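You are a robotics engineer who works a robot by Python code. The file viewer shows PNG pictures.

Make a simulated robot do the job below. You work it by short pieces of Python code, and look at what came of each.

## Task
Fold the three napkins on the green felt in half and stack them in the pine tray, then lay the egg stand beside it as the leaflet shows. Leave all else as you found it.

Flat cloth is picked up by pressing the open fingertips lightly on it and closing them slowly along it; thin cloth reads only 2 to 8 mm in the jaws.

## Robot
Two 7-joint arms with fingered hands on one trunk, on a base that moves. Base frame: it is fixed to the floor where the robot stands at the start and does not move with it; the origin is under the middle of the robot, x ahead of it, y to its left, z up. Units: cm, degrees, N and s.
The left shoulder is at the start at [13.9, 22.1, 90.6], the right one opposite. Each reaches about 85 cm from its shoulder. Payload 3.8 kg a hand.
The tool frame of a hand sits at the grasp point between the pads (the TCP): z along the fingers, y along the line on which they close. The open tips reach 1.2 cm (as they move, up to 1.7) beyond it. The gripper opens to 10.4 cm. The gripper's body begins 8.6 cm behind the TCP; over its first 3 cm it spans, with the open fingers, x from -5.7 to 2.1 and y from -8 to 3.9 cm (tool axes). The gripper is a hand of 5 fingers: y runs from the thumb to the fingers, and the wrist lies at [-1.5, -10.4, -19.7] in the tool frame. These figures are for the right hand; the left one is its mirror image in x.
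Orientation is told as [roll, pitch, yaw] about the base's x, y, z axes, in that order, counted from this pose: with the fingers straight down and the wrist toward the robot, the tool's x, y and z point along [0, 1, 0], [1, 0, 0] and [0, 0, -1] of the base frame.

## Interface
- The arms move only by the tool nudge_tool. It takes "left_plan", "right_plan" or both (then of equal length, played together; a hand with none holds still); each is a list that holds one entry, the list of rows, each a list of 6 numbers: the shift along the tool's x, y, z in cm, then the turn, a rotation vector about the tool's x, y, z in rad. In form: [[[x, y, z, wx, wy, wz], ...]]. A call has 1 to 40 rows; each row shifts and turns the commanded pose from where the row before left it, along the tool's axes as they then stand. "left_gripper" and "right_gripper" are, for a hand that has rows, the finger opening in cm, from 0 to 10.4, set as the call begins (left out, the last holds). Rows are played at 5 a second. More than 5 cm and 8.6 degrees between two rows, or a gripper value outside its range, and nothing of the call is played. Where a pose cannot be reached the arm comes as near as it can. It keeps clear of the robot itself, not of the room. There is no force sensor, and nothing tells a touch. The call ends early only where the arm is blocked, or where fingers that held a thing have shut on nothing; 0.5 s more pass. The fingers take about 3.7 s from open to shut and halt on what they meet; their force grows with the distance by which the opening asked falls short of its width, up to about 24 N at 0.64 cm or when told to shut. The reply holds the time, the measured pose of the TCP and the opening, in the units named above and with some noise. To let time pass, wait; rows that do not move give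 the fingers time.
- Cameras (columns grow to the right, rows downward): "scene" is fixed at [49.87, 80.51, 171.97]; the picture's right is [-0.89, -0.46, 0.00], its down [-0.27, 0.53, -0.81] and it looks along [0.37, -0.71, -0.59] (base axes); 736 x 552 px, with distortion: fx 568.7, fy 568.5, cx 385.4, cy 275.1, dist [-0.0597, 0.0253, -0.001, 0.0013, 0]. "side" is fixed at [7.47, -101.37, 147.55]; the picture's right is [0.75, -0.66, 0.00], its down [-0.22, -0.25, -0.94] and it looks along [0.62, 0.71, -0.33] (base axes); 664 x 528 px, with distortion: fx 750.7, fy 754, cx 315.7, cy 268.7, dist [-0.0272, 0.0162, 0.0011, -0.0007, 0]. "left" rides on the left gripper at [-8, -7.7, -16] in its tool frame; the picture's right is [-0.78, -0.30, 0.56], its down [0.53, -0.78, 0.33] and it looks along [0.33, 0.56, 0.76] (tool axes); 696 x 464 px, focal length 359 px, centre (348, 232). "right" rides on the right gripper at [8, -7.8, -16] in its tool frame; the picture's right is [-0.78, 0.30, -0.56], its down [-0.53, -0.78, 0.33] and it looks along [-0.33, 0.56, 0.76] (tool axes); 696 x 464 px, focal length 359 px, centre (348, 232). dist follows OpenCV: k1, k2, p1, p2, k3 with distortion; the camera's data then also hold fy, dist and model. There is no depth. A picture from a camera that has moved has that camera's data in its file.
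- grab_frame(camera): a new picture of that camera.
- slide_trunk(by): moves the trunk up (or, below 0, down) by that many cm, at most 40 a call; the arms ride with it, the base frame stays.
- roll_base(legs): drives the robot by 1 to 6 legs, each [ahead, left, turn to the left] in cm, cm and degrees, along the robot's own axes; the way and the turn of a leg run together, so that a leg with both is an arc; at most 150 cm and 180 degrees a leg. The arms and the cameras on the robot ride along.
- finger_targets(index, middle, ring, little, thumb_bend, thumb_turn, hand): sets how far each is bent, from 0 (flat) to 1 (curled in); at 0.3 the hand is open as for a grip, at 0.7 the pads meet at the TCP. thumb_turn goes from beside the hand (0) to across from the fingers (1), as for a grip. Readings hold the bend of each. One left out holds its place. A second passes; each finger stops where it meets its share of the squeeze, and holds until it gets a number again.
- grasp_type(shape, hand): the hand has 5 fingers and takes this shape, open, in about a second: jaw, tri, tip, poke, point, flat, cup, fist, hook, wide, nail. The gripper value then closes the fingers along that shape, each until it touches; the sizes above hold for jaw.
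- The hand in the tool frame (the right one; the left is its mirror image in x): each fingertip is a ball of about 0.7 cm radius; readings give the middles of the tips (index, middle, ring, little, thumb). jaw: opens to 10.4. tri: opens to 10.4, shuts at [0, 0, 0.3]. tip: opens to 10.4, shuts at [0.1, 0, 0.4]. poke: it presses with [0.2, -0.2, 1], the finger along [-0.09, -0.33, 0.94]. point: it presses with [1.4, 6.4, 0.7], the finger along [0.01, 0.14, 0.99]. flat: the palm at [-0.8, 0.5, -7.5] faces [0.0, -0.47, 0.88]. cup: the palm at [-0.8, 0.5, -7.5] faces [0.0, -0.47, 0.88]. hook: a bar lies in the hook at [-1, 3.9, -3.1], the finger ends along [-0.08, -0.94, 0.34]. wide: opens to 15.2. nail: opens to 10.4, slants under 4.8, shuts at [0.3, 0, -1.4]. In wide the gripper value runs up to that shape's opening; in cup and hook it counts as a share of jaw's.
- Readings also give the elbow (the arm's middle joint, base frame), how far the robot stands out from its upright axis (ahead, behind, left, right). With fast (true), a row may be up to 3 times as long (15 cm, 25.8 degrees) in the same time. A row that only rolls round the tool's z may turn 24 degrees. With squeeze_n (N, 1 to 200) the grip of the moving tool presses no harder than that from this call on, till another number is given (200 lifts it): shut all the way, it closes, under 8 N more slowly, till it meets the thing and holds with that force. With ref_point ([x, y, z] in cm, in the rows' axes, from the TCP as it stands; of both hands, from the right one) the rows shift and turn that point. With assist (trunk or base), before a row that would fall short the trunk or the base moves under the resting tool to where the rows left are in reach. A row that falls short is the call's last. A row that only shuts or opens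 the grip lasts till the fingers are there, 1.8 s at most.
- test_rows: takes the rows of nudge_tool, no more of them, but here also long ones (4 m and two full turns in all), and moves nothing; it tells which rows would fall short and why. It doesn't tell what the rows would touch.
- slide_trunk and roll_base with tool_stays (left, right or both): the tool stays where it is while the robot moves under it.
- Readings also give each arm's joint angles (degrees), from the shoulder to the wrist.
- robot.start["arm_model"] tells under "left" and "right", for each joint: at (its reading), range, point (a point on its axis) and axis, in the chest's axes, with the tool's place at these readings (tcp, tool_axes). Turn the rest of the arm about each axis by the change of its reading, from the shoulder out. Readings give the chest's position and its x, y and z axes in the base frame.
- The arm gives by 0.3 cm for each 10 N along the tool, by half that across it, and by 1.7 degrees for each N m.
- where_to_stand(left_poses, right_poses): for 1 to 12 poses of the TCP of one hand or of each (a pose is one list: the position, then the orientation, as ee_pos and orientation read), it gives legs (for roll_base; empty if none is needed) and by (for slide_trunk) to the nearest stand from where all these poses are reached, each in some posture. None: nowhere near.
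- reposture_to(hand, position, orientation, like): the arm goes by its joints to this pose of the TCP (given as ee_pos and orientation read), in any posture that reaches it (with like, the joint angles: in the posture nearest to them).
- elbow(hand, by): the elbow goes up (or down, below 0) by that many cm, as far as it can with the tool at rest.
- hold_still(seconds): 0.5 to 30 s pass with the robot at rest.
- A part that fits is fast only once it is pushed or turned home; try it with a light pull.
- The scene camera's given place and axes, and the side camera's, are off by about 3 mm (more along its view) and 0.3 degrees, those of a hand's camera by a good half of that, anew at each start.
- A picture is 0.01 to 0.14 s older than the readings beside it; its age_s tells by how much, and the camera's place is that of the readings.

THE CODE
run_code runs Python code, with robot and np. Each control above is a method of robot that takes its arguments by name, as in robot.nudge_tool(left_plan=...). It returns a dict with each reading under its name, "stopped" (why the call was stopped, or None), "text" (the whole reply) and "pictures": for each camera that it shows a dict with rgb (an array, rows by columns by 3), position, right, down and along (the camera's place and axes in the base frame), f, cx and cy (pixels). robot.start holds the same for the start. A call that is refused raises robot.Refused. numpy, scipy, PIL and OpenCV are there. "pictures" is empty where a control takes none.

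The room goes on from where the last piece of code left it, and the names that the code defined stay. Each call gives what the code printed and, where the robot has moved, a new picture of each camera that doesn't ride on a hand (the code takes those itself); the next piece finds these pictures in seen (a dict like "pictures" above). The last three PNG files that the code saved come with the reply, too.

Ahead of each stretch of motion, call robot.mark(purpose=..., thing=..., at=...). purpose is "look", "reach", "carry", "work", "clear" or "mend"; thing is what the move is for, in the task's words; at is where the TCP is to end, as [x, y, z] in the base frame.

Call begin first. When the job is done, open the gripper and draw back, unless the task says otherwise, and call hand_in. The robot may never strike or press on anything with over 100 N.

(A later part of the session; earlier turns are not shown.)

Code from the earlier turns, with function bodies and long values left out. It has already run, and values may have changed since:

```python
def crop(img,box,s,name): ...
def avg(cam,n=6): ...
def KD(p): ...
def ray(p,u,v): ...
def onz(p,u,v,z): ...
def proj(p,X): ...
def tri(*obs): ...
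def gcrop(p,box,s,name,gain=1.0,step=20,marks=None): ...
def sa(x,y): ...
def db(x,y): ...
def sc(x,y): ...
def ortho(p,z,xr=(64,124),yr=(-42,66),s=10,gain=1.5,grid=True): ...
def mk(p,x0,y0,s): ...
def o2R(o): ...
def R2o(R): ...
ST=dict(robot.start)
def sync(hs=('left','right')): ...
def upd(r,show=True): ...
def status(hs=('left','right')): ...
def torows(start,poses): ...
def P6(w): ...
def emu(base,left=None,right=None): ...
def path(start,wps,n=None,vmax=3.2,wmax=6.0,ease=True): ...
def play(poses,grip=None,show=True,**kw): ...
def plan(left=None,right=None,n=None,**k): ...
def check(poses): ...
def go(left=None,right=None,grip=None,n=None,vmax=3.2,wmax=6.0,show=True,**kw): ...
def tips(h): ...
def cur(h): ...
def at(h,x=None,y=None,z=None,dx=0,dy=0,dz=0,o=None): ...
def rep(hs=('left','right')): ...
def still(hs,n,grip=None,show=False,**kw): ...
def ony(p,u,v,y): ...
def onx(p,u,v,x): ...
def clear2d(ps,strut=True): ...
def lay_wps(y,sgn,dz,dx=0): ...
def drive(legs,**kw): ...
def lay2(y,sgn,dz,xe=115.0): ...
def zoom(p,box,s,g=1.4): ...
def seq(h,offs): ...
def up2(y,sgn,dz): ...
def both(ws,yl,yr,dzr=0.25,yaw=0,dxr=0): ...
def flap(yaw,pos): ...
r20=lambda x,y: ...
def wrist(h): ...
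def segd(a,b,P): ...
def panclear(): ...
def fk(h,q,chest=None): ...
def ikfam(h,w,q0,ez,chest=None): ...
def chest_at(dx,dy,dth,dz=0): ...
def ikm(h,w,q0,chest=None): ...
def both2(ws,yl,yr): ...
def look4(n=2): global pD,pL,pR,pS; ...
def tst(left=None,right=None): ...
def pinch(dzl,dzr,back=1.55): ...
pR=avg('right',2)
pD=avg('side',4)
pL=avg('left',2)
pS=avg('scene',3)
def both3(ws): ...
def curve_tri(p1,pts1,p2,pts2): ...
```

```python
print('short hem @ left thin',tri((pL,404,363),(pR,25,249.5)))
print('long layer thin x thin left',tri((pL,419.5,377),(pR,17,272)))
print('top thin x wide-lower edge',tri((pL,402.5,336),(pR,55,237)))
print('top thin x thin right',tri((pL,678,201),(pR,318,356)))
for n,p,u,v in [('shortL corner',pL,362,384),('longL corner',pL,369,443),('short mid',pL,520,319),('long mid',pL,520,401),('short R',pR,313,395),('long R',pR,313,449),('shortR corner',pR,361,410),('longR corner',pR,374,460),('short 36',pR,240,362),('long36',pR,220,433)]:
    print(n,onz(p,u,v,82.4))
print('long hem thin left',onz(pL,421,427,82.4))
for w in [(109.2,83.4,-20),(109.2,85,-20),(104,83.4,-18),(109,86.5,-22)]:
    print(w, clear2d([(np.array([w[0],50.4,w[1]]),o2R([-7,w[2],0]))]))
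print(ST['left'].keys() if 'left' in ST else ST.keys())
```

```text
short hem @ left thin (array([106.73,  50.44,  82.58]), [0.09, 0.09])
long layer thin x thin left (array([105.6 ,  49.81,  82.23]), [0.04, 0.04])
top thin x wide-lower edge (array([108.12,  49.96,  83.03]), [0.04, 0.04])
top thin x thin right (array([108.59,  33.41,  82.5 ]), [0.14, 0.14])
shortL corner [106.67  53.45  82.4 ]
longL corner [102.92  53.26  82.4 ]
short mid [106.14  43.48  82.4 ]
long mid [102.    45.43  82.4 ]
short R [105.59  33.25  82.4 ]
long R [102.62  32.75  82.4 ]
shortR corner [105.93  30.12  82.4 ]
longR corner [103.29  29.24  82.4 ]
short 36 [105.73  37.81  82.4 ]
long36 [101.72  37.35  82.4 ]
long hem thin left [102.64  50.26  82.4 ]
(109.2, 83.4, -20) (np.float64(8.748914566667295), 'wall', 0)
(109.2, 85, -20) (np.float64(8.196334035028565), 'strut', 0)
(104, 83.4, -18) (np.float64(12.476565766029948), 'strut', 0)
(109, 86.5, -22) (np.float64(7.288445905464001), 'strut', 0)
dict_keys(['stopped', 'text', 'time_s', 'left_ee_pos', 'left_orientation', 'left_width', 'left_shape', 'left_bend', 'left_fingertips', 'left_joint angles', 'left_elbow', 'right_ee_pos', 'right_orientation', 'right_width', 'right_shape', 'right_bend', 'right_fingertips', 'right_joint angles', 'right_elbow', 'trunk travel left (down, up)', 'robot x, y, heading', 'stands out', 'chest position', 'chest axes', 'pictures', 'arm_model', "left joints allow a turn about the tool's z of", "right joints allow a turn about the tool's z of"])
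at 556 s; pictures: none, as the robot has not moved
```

```python
robot.mark(purpose='work',thing='blue napkin',at=[104.5,42.5,83.5])
Lw=[[108.5,50.4,85.4,-7,-24,0],[108.7,50.4,83.25,-7,-20,0],[106.4,50.3,83.2,-7,-20,0]]
Rw=[[107.8,34.6,85.7,13,-24,0],[107.9,34.6,83.6,13,-20,0],[106.0,34.5,83.55,13,-20,0]]
go(left=Lw[:2],right=Rw[:2],vmax=1.0)
print(tips('left')[[0,4]],tips('right')[[0,4]])
go(left=Lw[2:],right=Rw[2:],vmax=0.6)
print(tips('left')[[0,4]],tips('right')[[0,4]])
look4()
gcrop(pL,(340,130,696,464),3,'a.png',1.7,20)
gcrop(pR,(0,130,400,464),3,'b.png',1.7,20)
```

```text
t 558.2 stopped None base [37.82, 33.2, 13.7]
  left [108.64  50.35  83.42] [ -7.  -20.3   0.1] w 0.0 err [-0.06 -0.05  0.17] elbow [ 64.9   71.42 104.91]
  right [108.    34.71  83.61] [ 13.2 -20.1   0. ] w 0.0 err [0.1  0.11 0.01] elbow [ 77.39   4.9  115.3 ]
[[108.81  50.1   83.28]
 [108.18  50.91  82.93]] [[108.52  34.93  83.37]
 [107.29  34.56  82.85]]
t 560.6 stopped None base [37.82, 33.2, 13.7]
  left [106.38  50.24  83.31] [ -6.9 -20.3   0.1] w 0.0 err [-0.02 -0.06  0.11] elbow [ 63.81  73.1  104.6 ]
  right [106.11  34.66  83.55] [ 13.2 -20.1  -0.1] w 0.0 err [0.11 0.16 0.  ] elbow [ 77.12   4.11 115.51]
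[[106.55  49.99  83.17]
 [105.92  50.8   82.82]] [[106.63  34.88  83.31]
 [105.4   34.51  82.79]]
at 564 s; pictures: scene, side, lr.png, a.png, b.png
```

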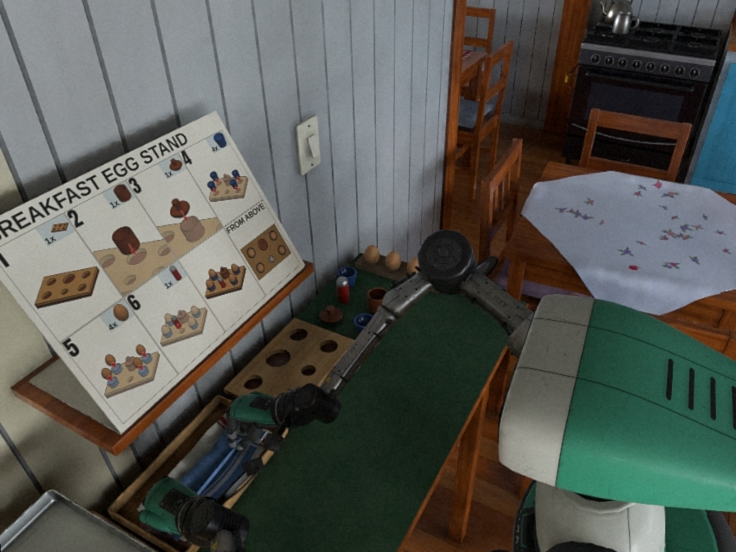

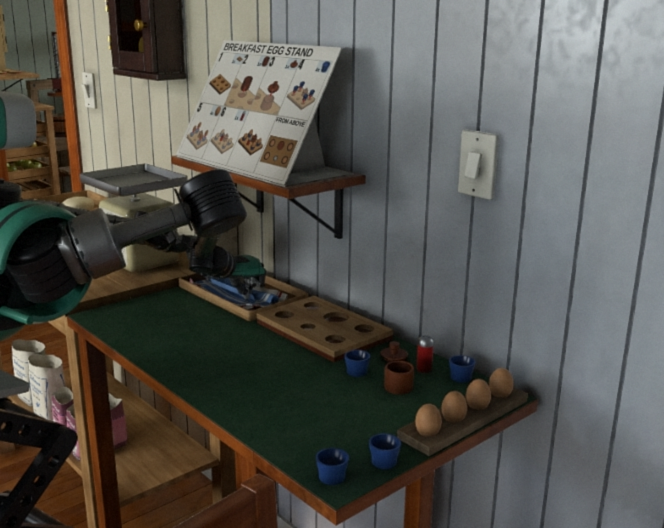

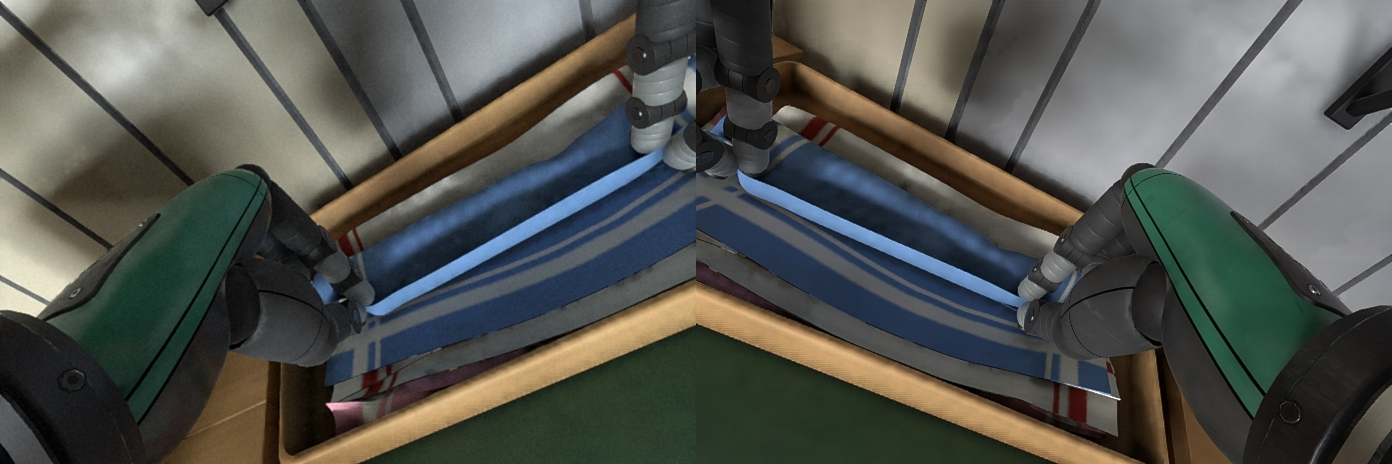

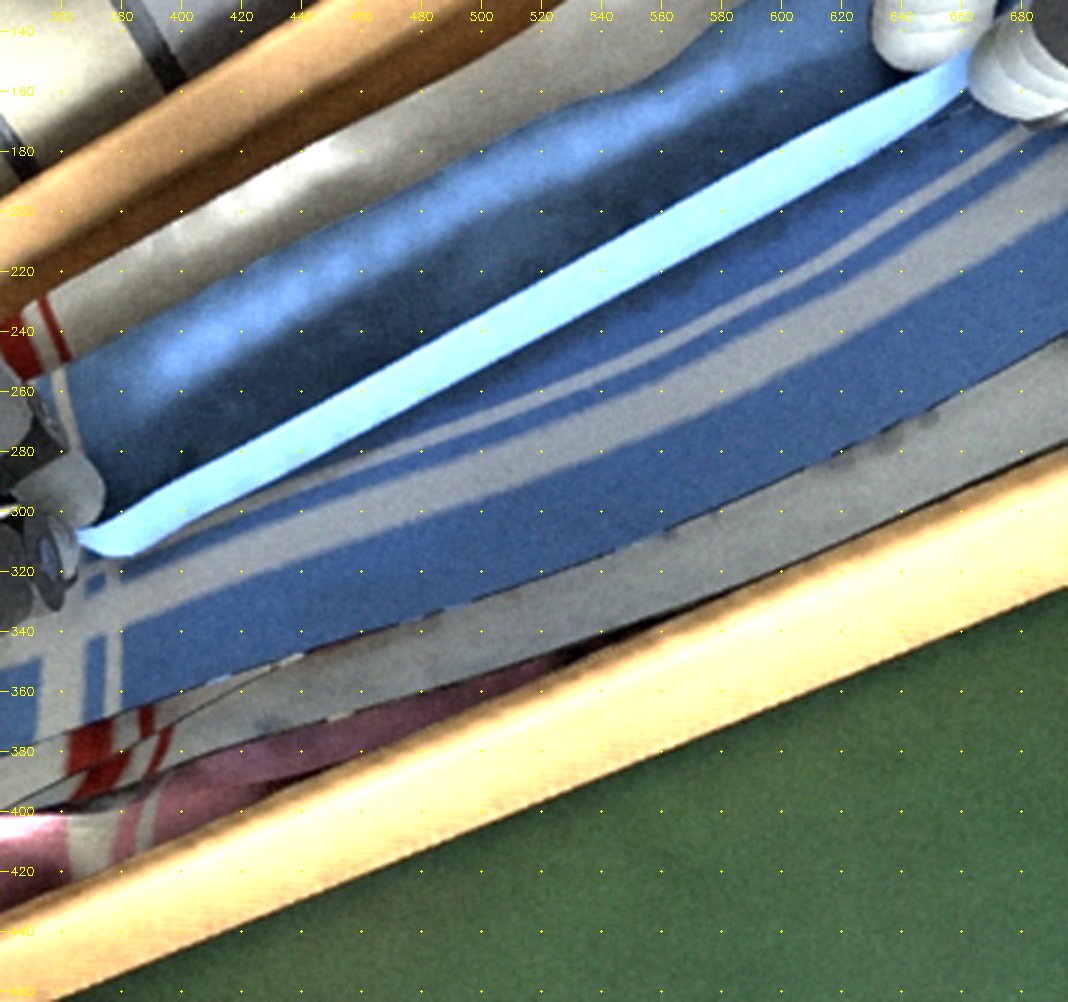

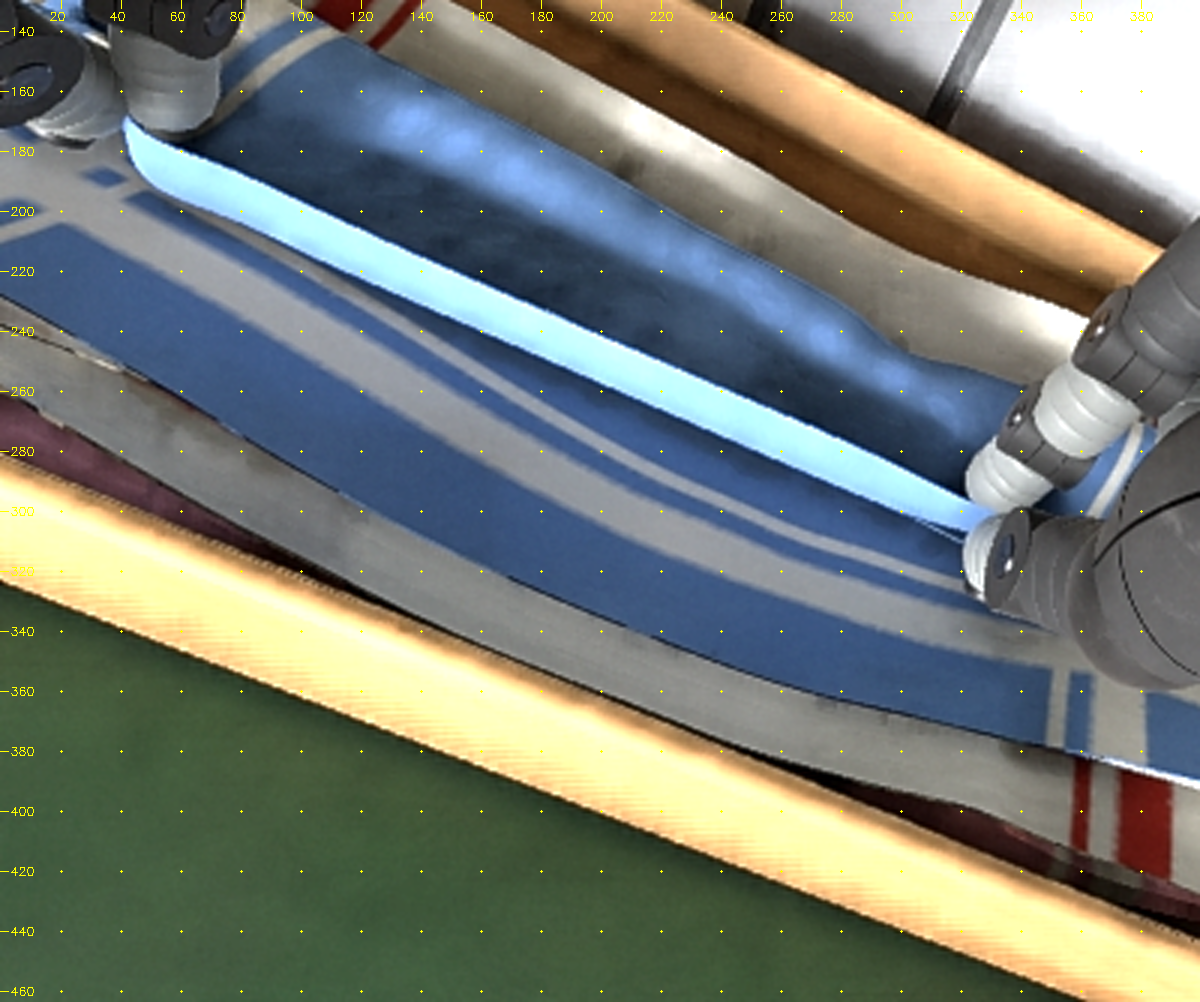

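```python
print('left thin x wide lower edge',tri((pL,377,337),(pR,17,204)))
print('left thin x wide upper edge',tri((pL,377,326),(pR,37,197)))
print('white red at blue hem',tri((pL,388,365),(pR,-5,230)))
gcrop(pS,(150,400,290,545),7,'a.png',2.0,10)
gcrop(pD,(180,255,300,320),8,'c.png',2.0,10)
print(onz(pR,312,306,82.0), onz(pR,352,378,82.0),onz(pL,377,369,82.2))
print(curve_tri(pR,[(240,330),(200,316),(160,298)],pL,[(480,303),(520,292),(560,277),(600,257),(640,233),(690,202)]))
```

```text
left thin x wide lower edge (array([104.06,  49.76,  82.49]), [0.08, 0.08])
left thin x wide upper edge (array([105.09,  49.81,  82.1 ]), [0.0, 0.0])
white red at blue hem (array([103.05,  49.91,  81.53]), [0.06, 0.06])
[106.14  35.57  82.  ] [102.98  32.52  82.  ] [102.74  50.26  82.2 ]
(240, 330) 8.0 [103.62  38.54  81.  ]
(200, 316) 8.6 [103.45  40.59  81.  ]
(160, 298) 7.1 [101.14  41.8   84.55]
[(np.float64(8.012122115647912), array([103.62,  38.54,  81.  ])), (np.float64(8.581521859027237), array([103.45,  40.59,  81.  ])), (np.float64(7.131622723178973), array([101.14,  41.8 ,  84.55]))]
at 564 s; pictures: a.png, c.png
```

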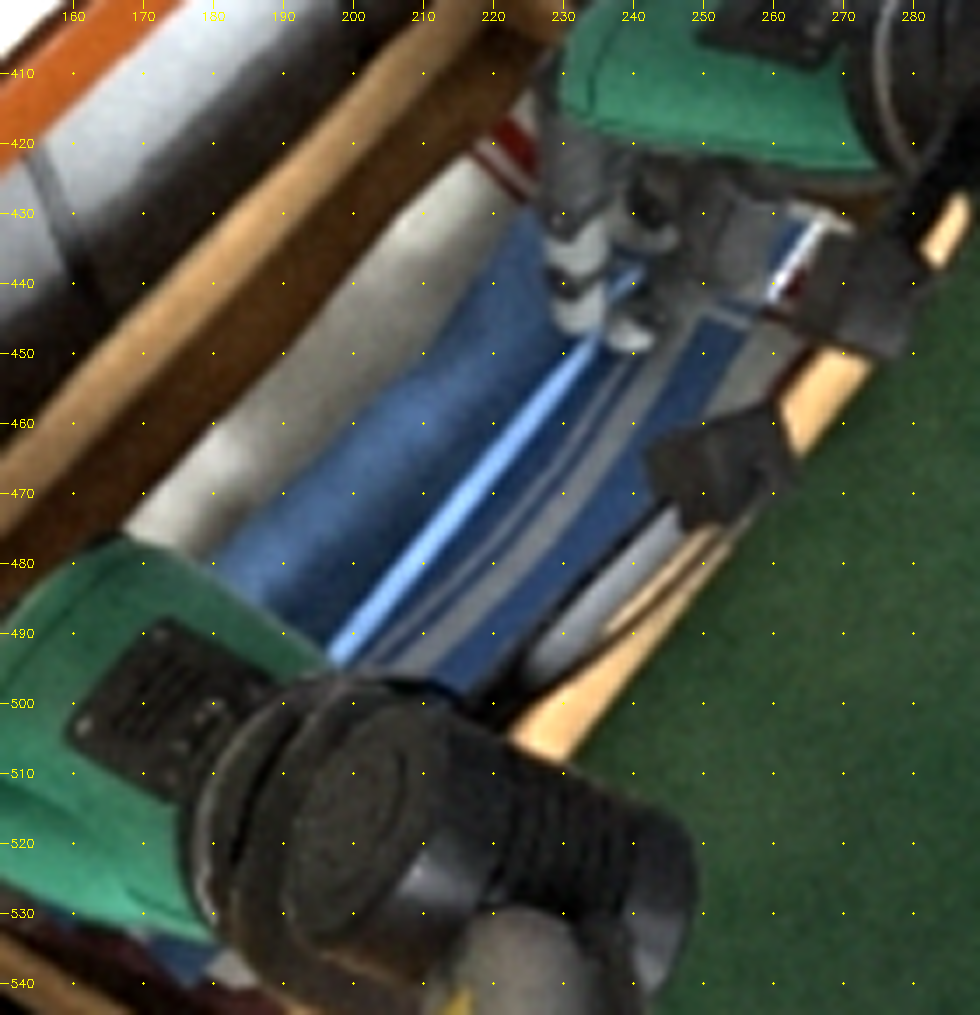

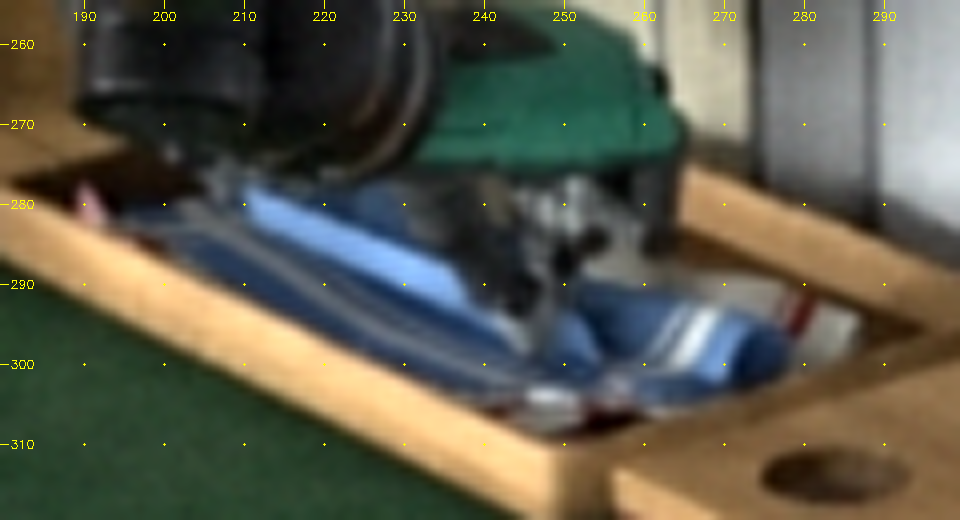

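```python
Lw=[[107.6,50.35,83.8,-7,-20,0],[108.6,50.4,83.5,-7,-20,0],[108.7,50.4,82.65,-7,-20,0],[106.6,50.3,82.65,-7,-20,0]]
Rw=[[107.2,34.55,84.1,13,-20,0],[108.1,34.6,83.8,13,-20,0],[108.2,34.6,83.0,13,-20,0],[106.3,34.5,83.0,13,-20,0]]
go(left=Lw[:3],right=Rw[:3],vmax=0.8)
print(tips('left')[[0,4]],tips('right')[[0,4]])
look4()
gcrop(pL,(340,130,696,464),3,'a.png',1.7,20)
gcrop(pR,(0,130,400,464),3,'b.png',1.7,20)
```

```text
t 570.2 stopped None base [37.82, 33.2, 13.7]
  left [108.66  50.29  82.78] [ -7.  -20.3   0.1] w 0.0 err [-0.04 -0.11  0.13] elbow [ 64.99  71.3  104.7 ]
  right [108.28  34.71  83.02] [ 13.2 -20.1   0. ] w 0.0 err [0.08 0.11 0.02] elbow [ 77.6    4.99 114.8 ]
[[108.83  50.04  82.64]
 [108.2   50.85  82.29]] [[108.71  35.04  82.75]
 [107.57  34.54  82.25]]
at 571 s; pictures: scene, side, lr.png, a.png, b.png
```

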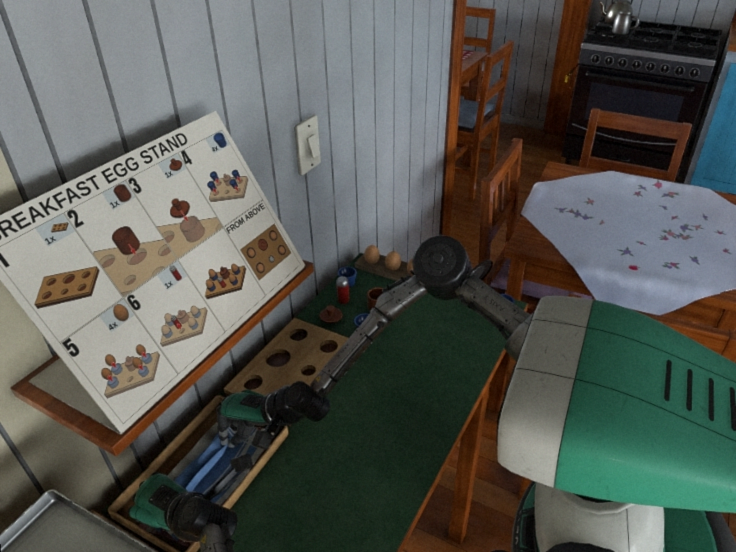

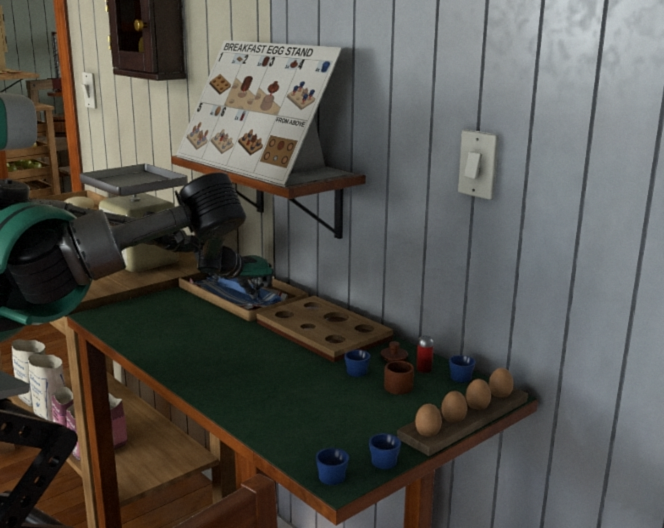

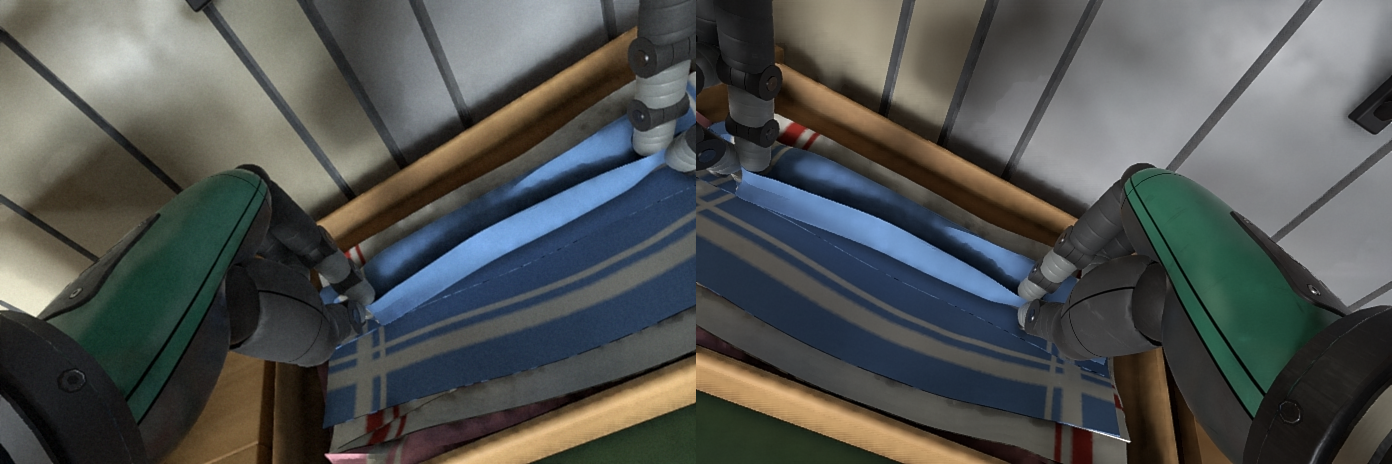

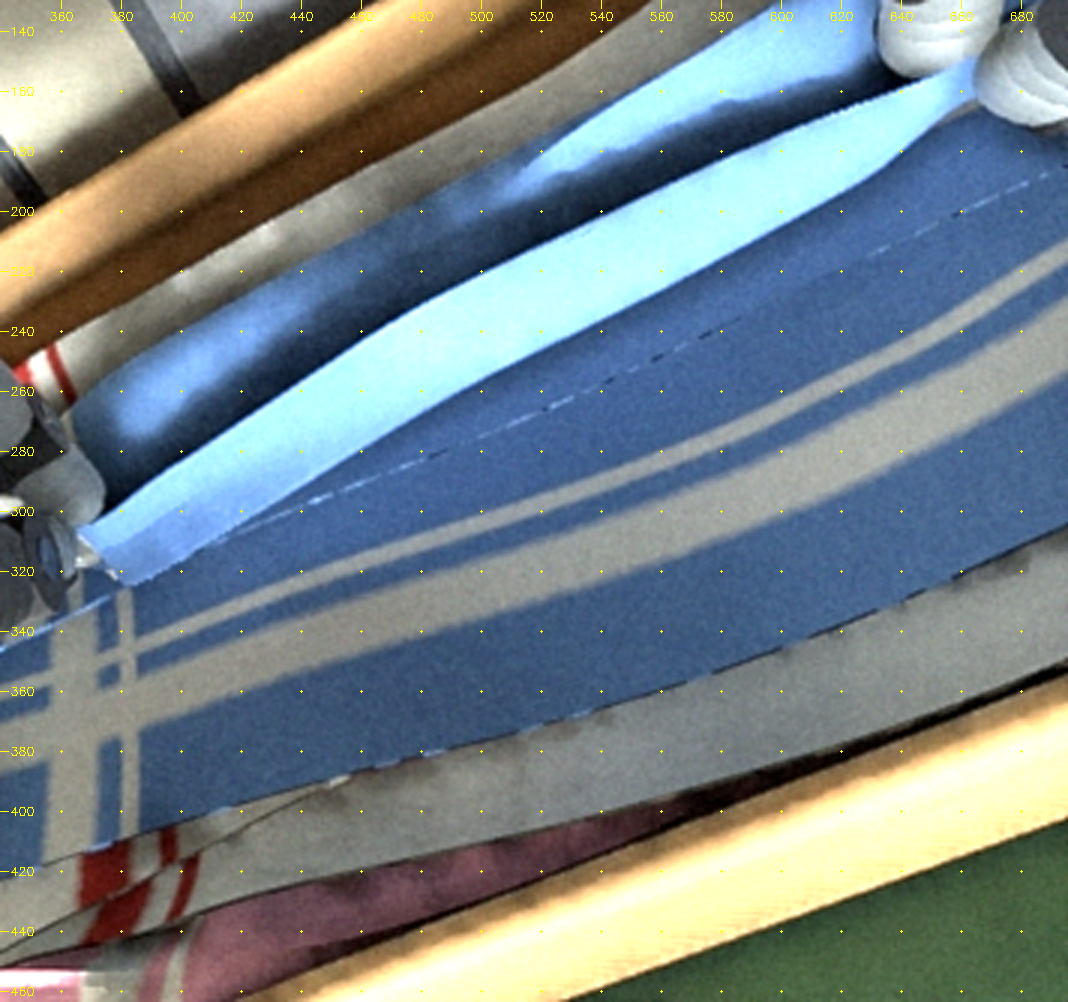

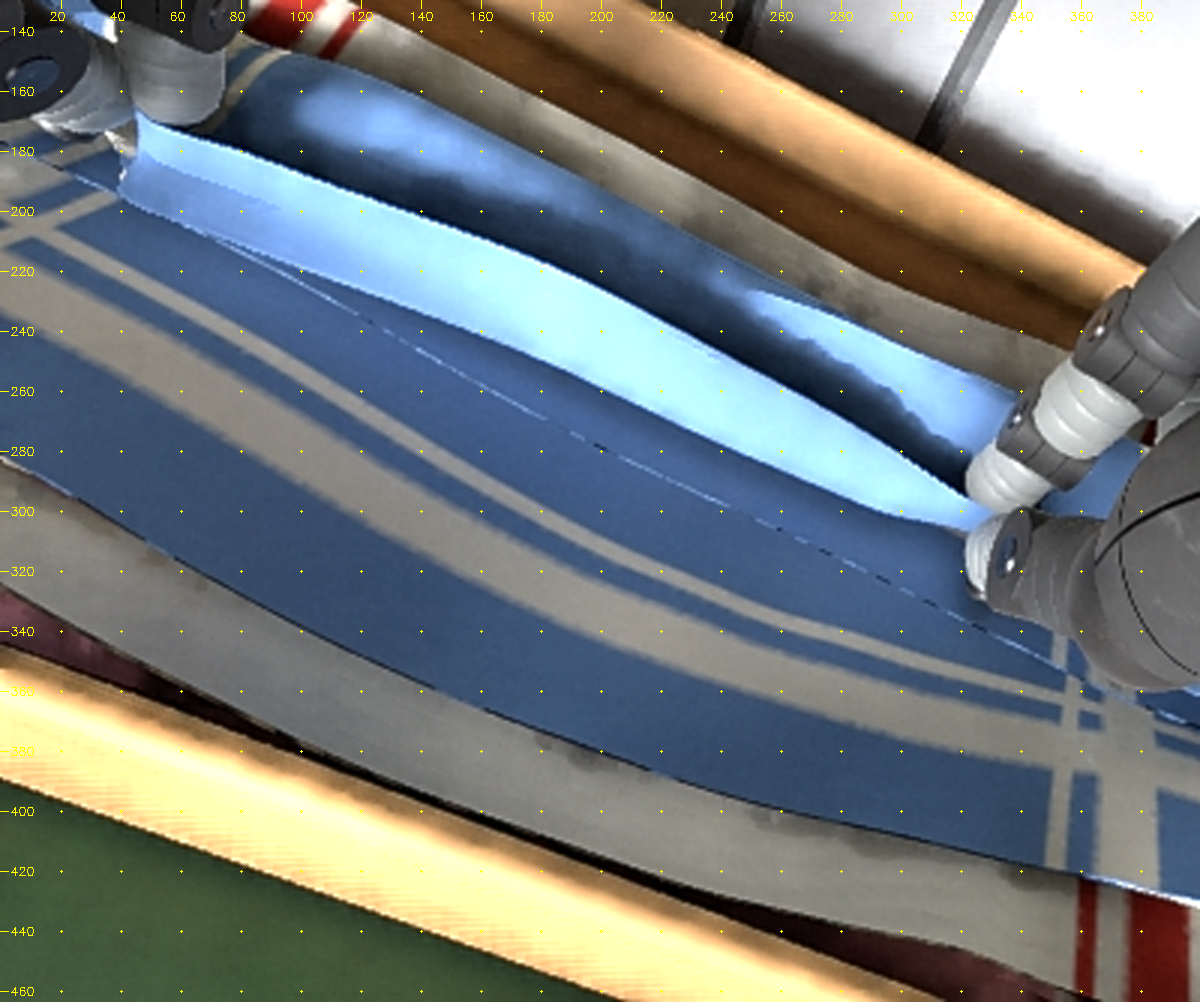

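```python
go(left=[[108.5,50.4,82.5,-7,-20,0],[107.1,50.35,82.5,-7,-20,0]],right=[[108.0,34.6,82.8,13,-20,0],[106.7,34.55,82.8,13,-20,0]],vmax=0.5)
print(tips('left')[[0,4]],tips('right')[[0,4]])
look4()
gcrop(pL,(320,130,696,464),3,'a.png',1.7,20)
gcrop(pR,(0,130,440,464),3,'b.png',1.7,20)
```

```text
t 572.9 stopped None base [37.82, 33.2, 13.7]
  left [107.07  50.28  82.64] [ -7.  -20.3   0.1] w 0.0 err [-0.03 -0.07  0.14] elbow [ 64.19  72.58 104.48]
  right [106.75  34.67  82.85] [ 13.2 -20.1  -0.1] w 0.0 err [0.05 0.12 0.05] elbow [ 77.41   4.29 114.9 ]
[[107.24  50.03  82.5 ]
 [106.61  50.84  82.15]] [[107.18  35.    82.58]
 [105.95  34.4   82.14]]
at 573 s; pictures: scene, side, lr.png, a.png, b.png
```

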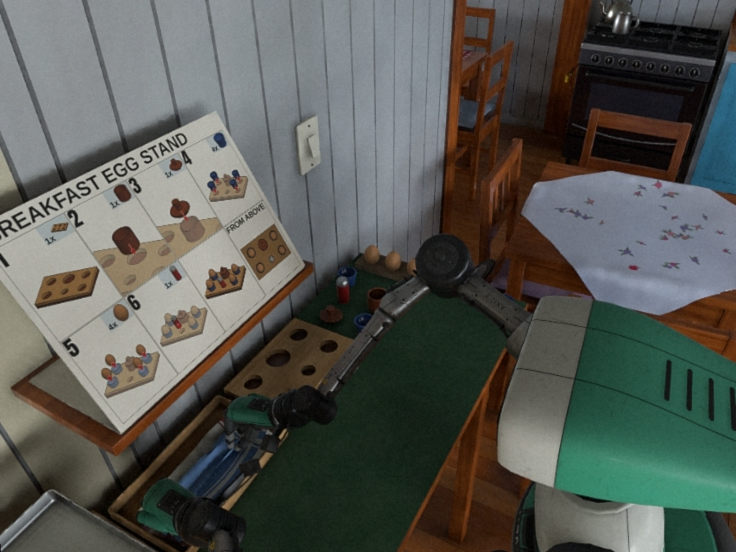

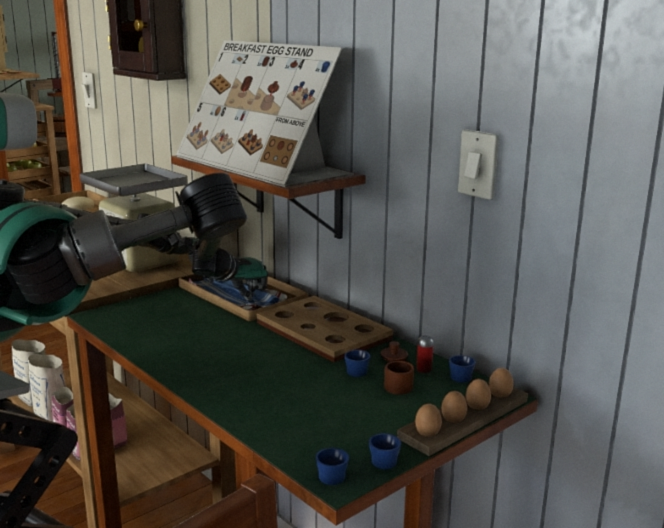

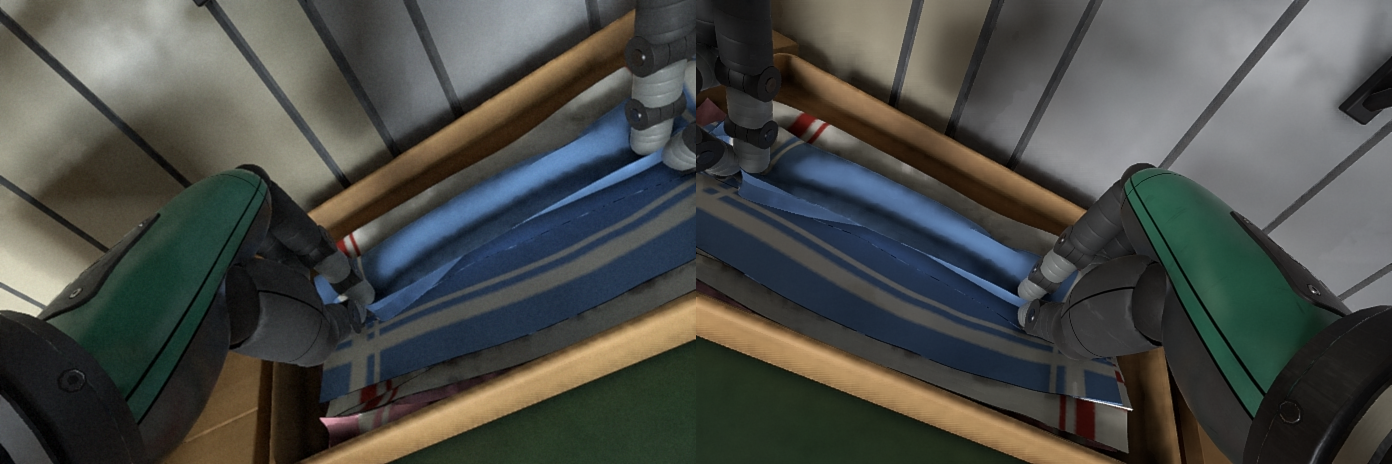

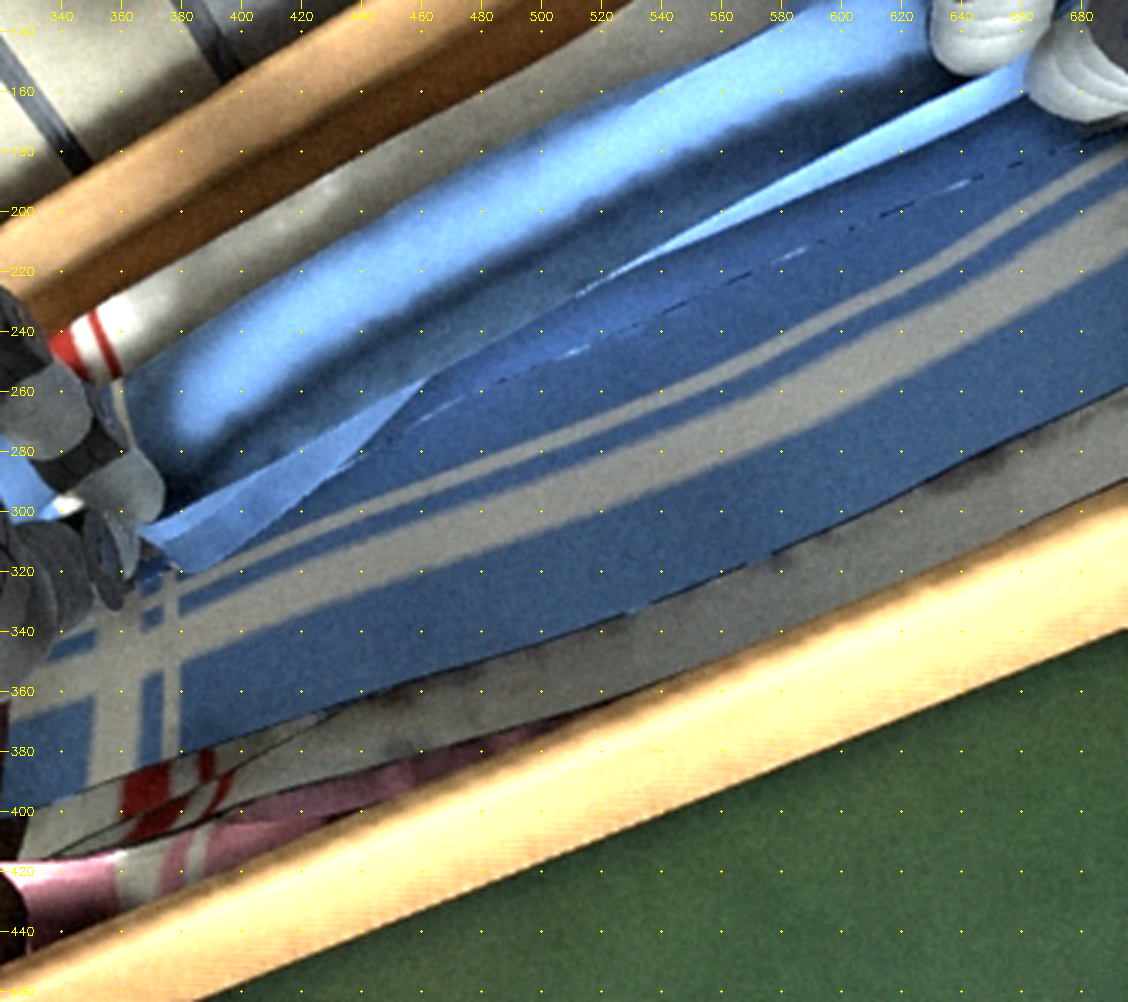

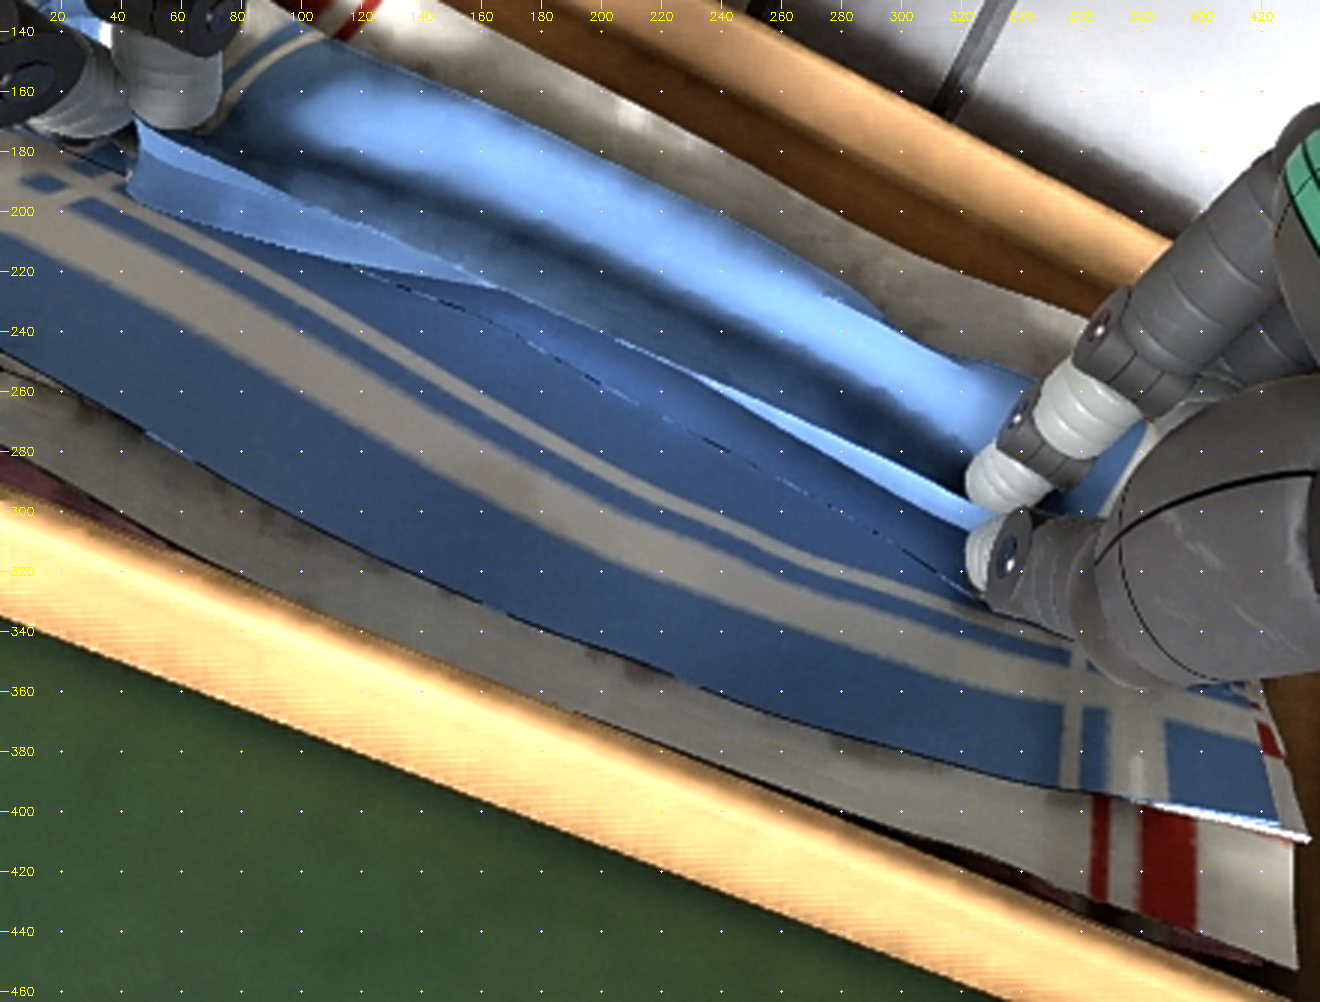

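```python
for n,p,u,v in [('short L',pL,372,316),('short mid',pL,510,247),('long L',pL,377,381),('long mid',pL,520,336),('short R',pR,310,318),('long R',pR,356,393)]:
    print(n,onz(p,u,v,81.9))
go(left=[[107.3,50.35,83.5,-7,-20,0],[108.5,50.4,83.5,-7,-20,0],[108.7,50.4,82.2,-7,-20,0]],right=[[106.9,34.55,83.8,13,-20,0],[108.0,34.6,83.8,13,-20,0],[108.2,34.6,82.5,13,-20,0]],vmax=0.8)
print(tips('left')[[0,4]],tips('right')[[0,4]])
```

```text
short L [106.1   49.81  81.9 ]
short mid [106.05  42.2   81.9 ]
long L [102.6   50.24  81.9 ]
long mid [101.83  43.92  81.9 ]
short R [105.51  35.69  81.9 ]
long R [102.62  32.54  81.9 ]
t 574.7 stopped None base [37.82, 33.2, 13.7]
  left [108.62  50.3   82.46] [ -7.  -20.4   0.1] w 0.0 err [-0.08 -0.1   0.26] elbow [ 64.91  71.3  104.2 ]
  right [108.23  34.76  82.8 ] [ 13.2 -20.2  -0.1] w 0.0 err [0.03 0.16 0.3 ] elbow [ 77.69   5.   114.6 ]
[[108.79  50.05  82.32]
 [108.16  50.86  81.97]] [[108.66  35.09  82.53]
 [107.44  34.49  82.09]]
at 575 s; pictures: scene, side
```

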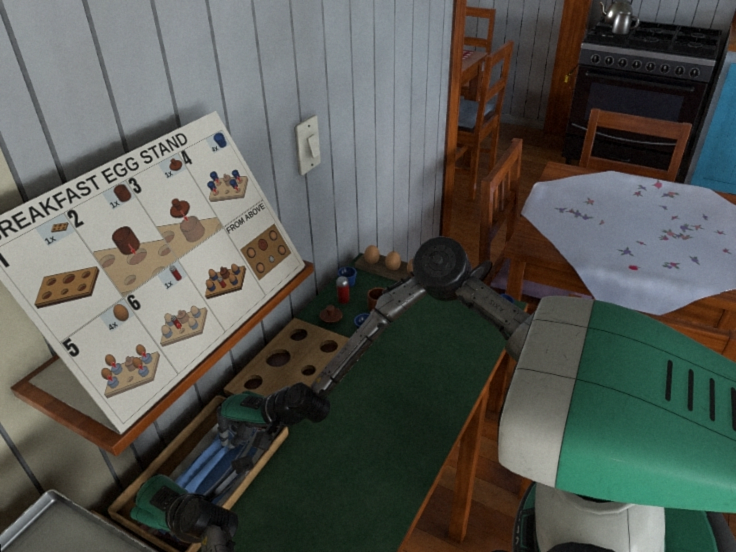

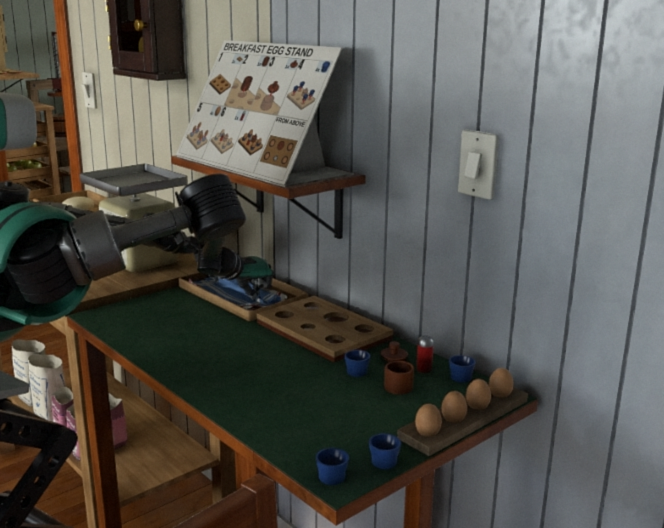

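```python
go(left=[[108.55,50.4,82.28,-7,-20,0],[107.1,50.35,82.27,-7,-20,0]],right=[[108.05,34.6,82.7,13,-20,0],[106.7,34.55,82.69,13,-20,0]],vmax=0.5)
print(tips('left')[[0,4]],tips('right')[[0,4]])
look4()
gcrop(pL,(320,130,696,464),3,'a.png',1.7,20)
gcrop(pR,(0,130,440,464),3,'b.png',1.7,20)
```

```text
t 576.3 stopped None base [37.82, 33.2, 13.7]
  left [107.13  50.3   82.45] [ -7.  -20.4   0.1] w 0.0 err [ 0.03 -0.05  0.18] elbow [ 64.2   72.51 103.99]
  right [106.71  34.65  82.76] [ 13.2 -20.2  -0.1] w 0.0 err [0.01 0.1  0.07] elbow [ 77.4    4.29 114.68]
[[107.3   50.05  82.31]
 [106.67  50.86  81.96]] [[107.17  34.88  82.52]
 [106.08  34.38  82.04]]
at 576 s; pictures: scene, side, lr.png, a.png, b.png
```

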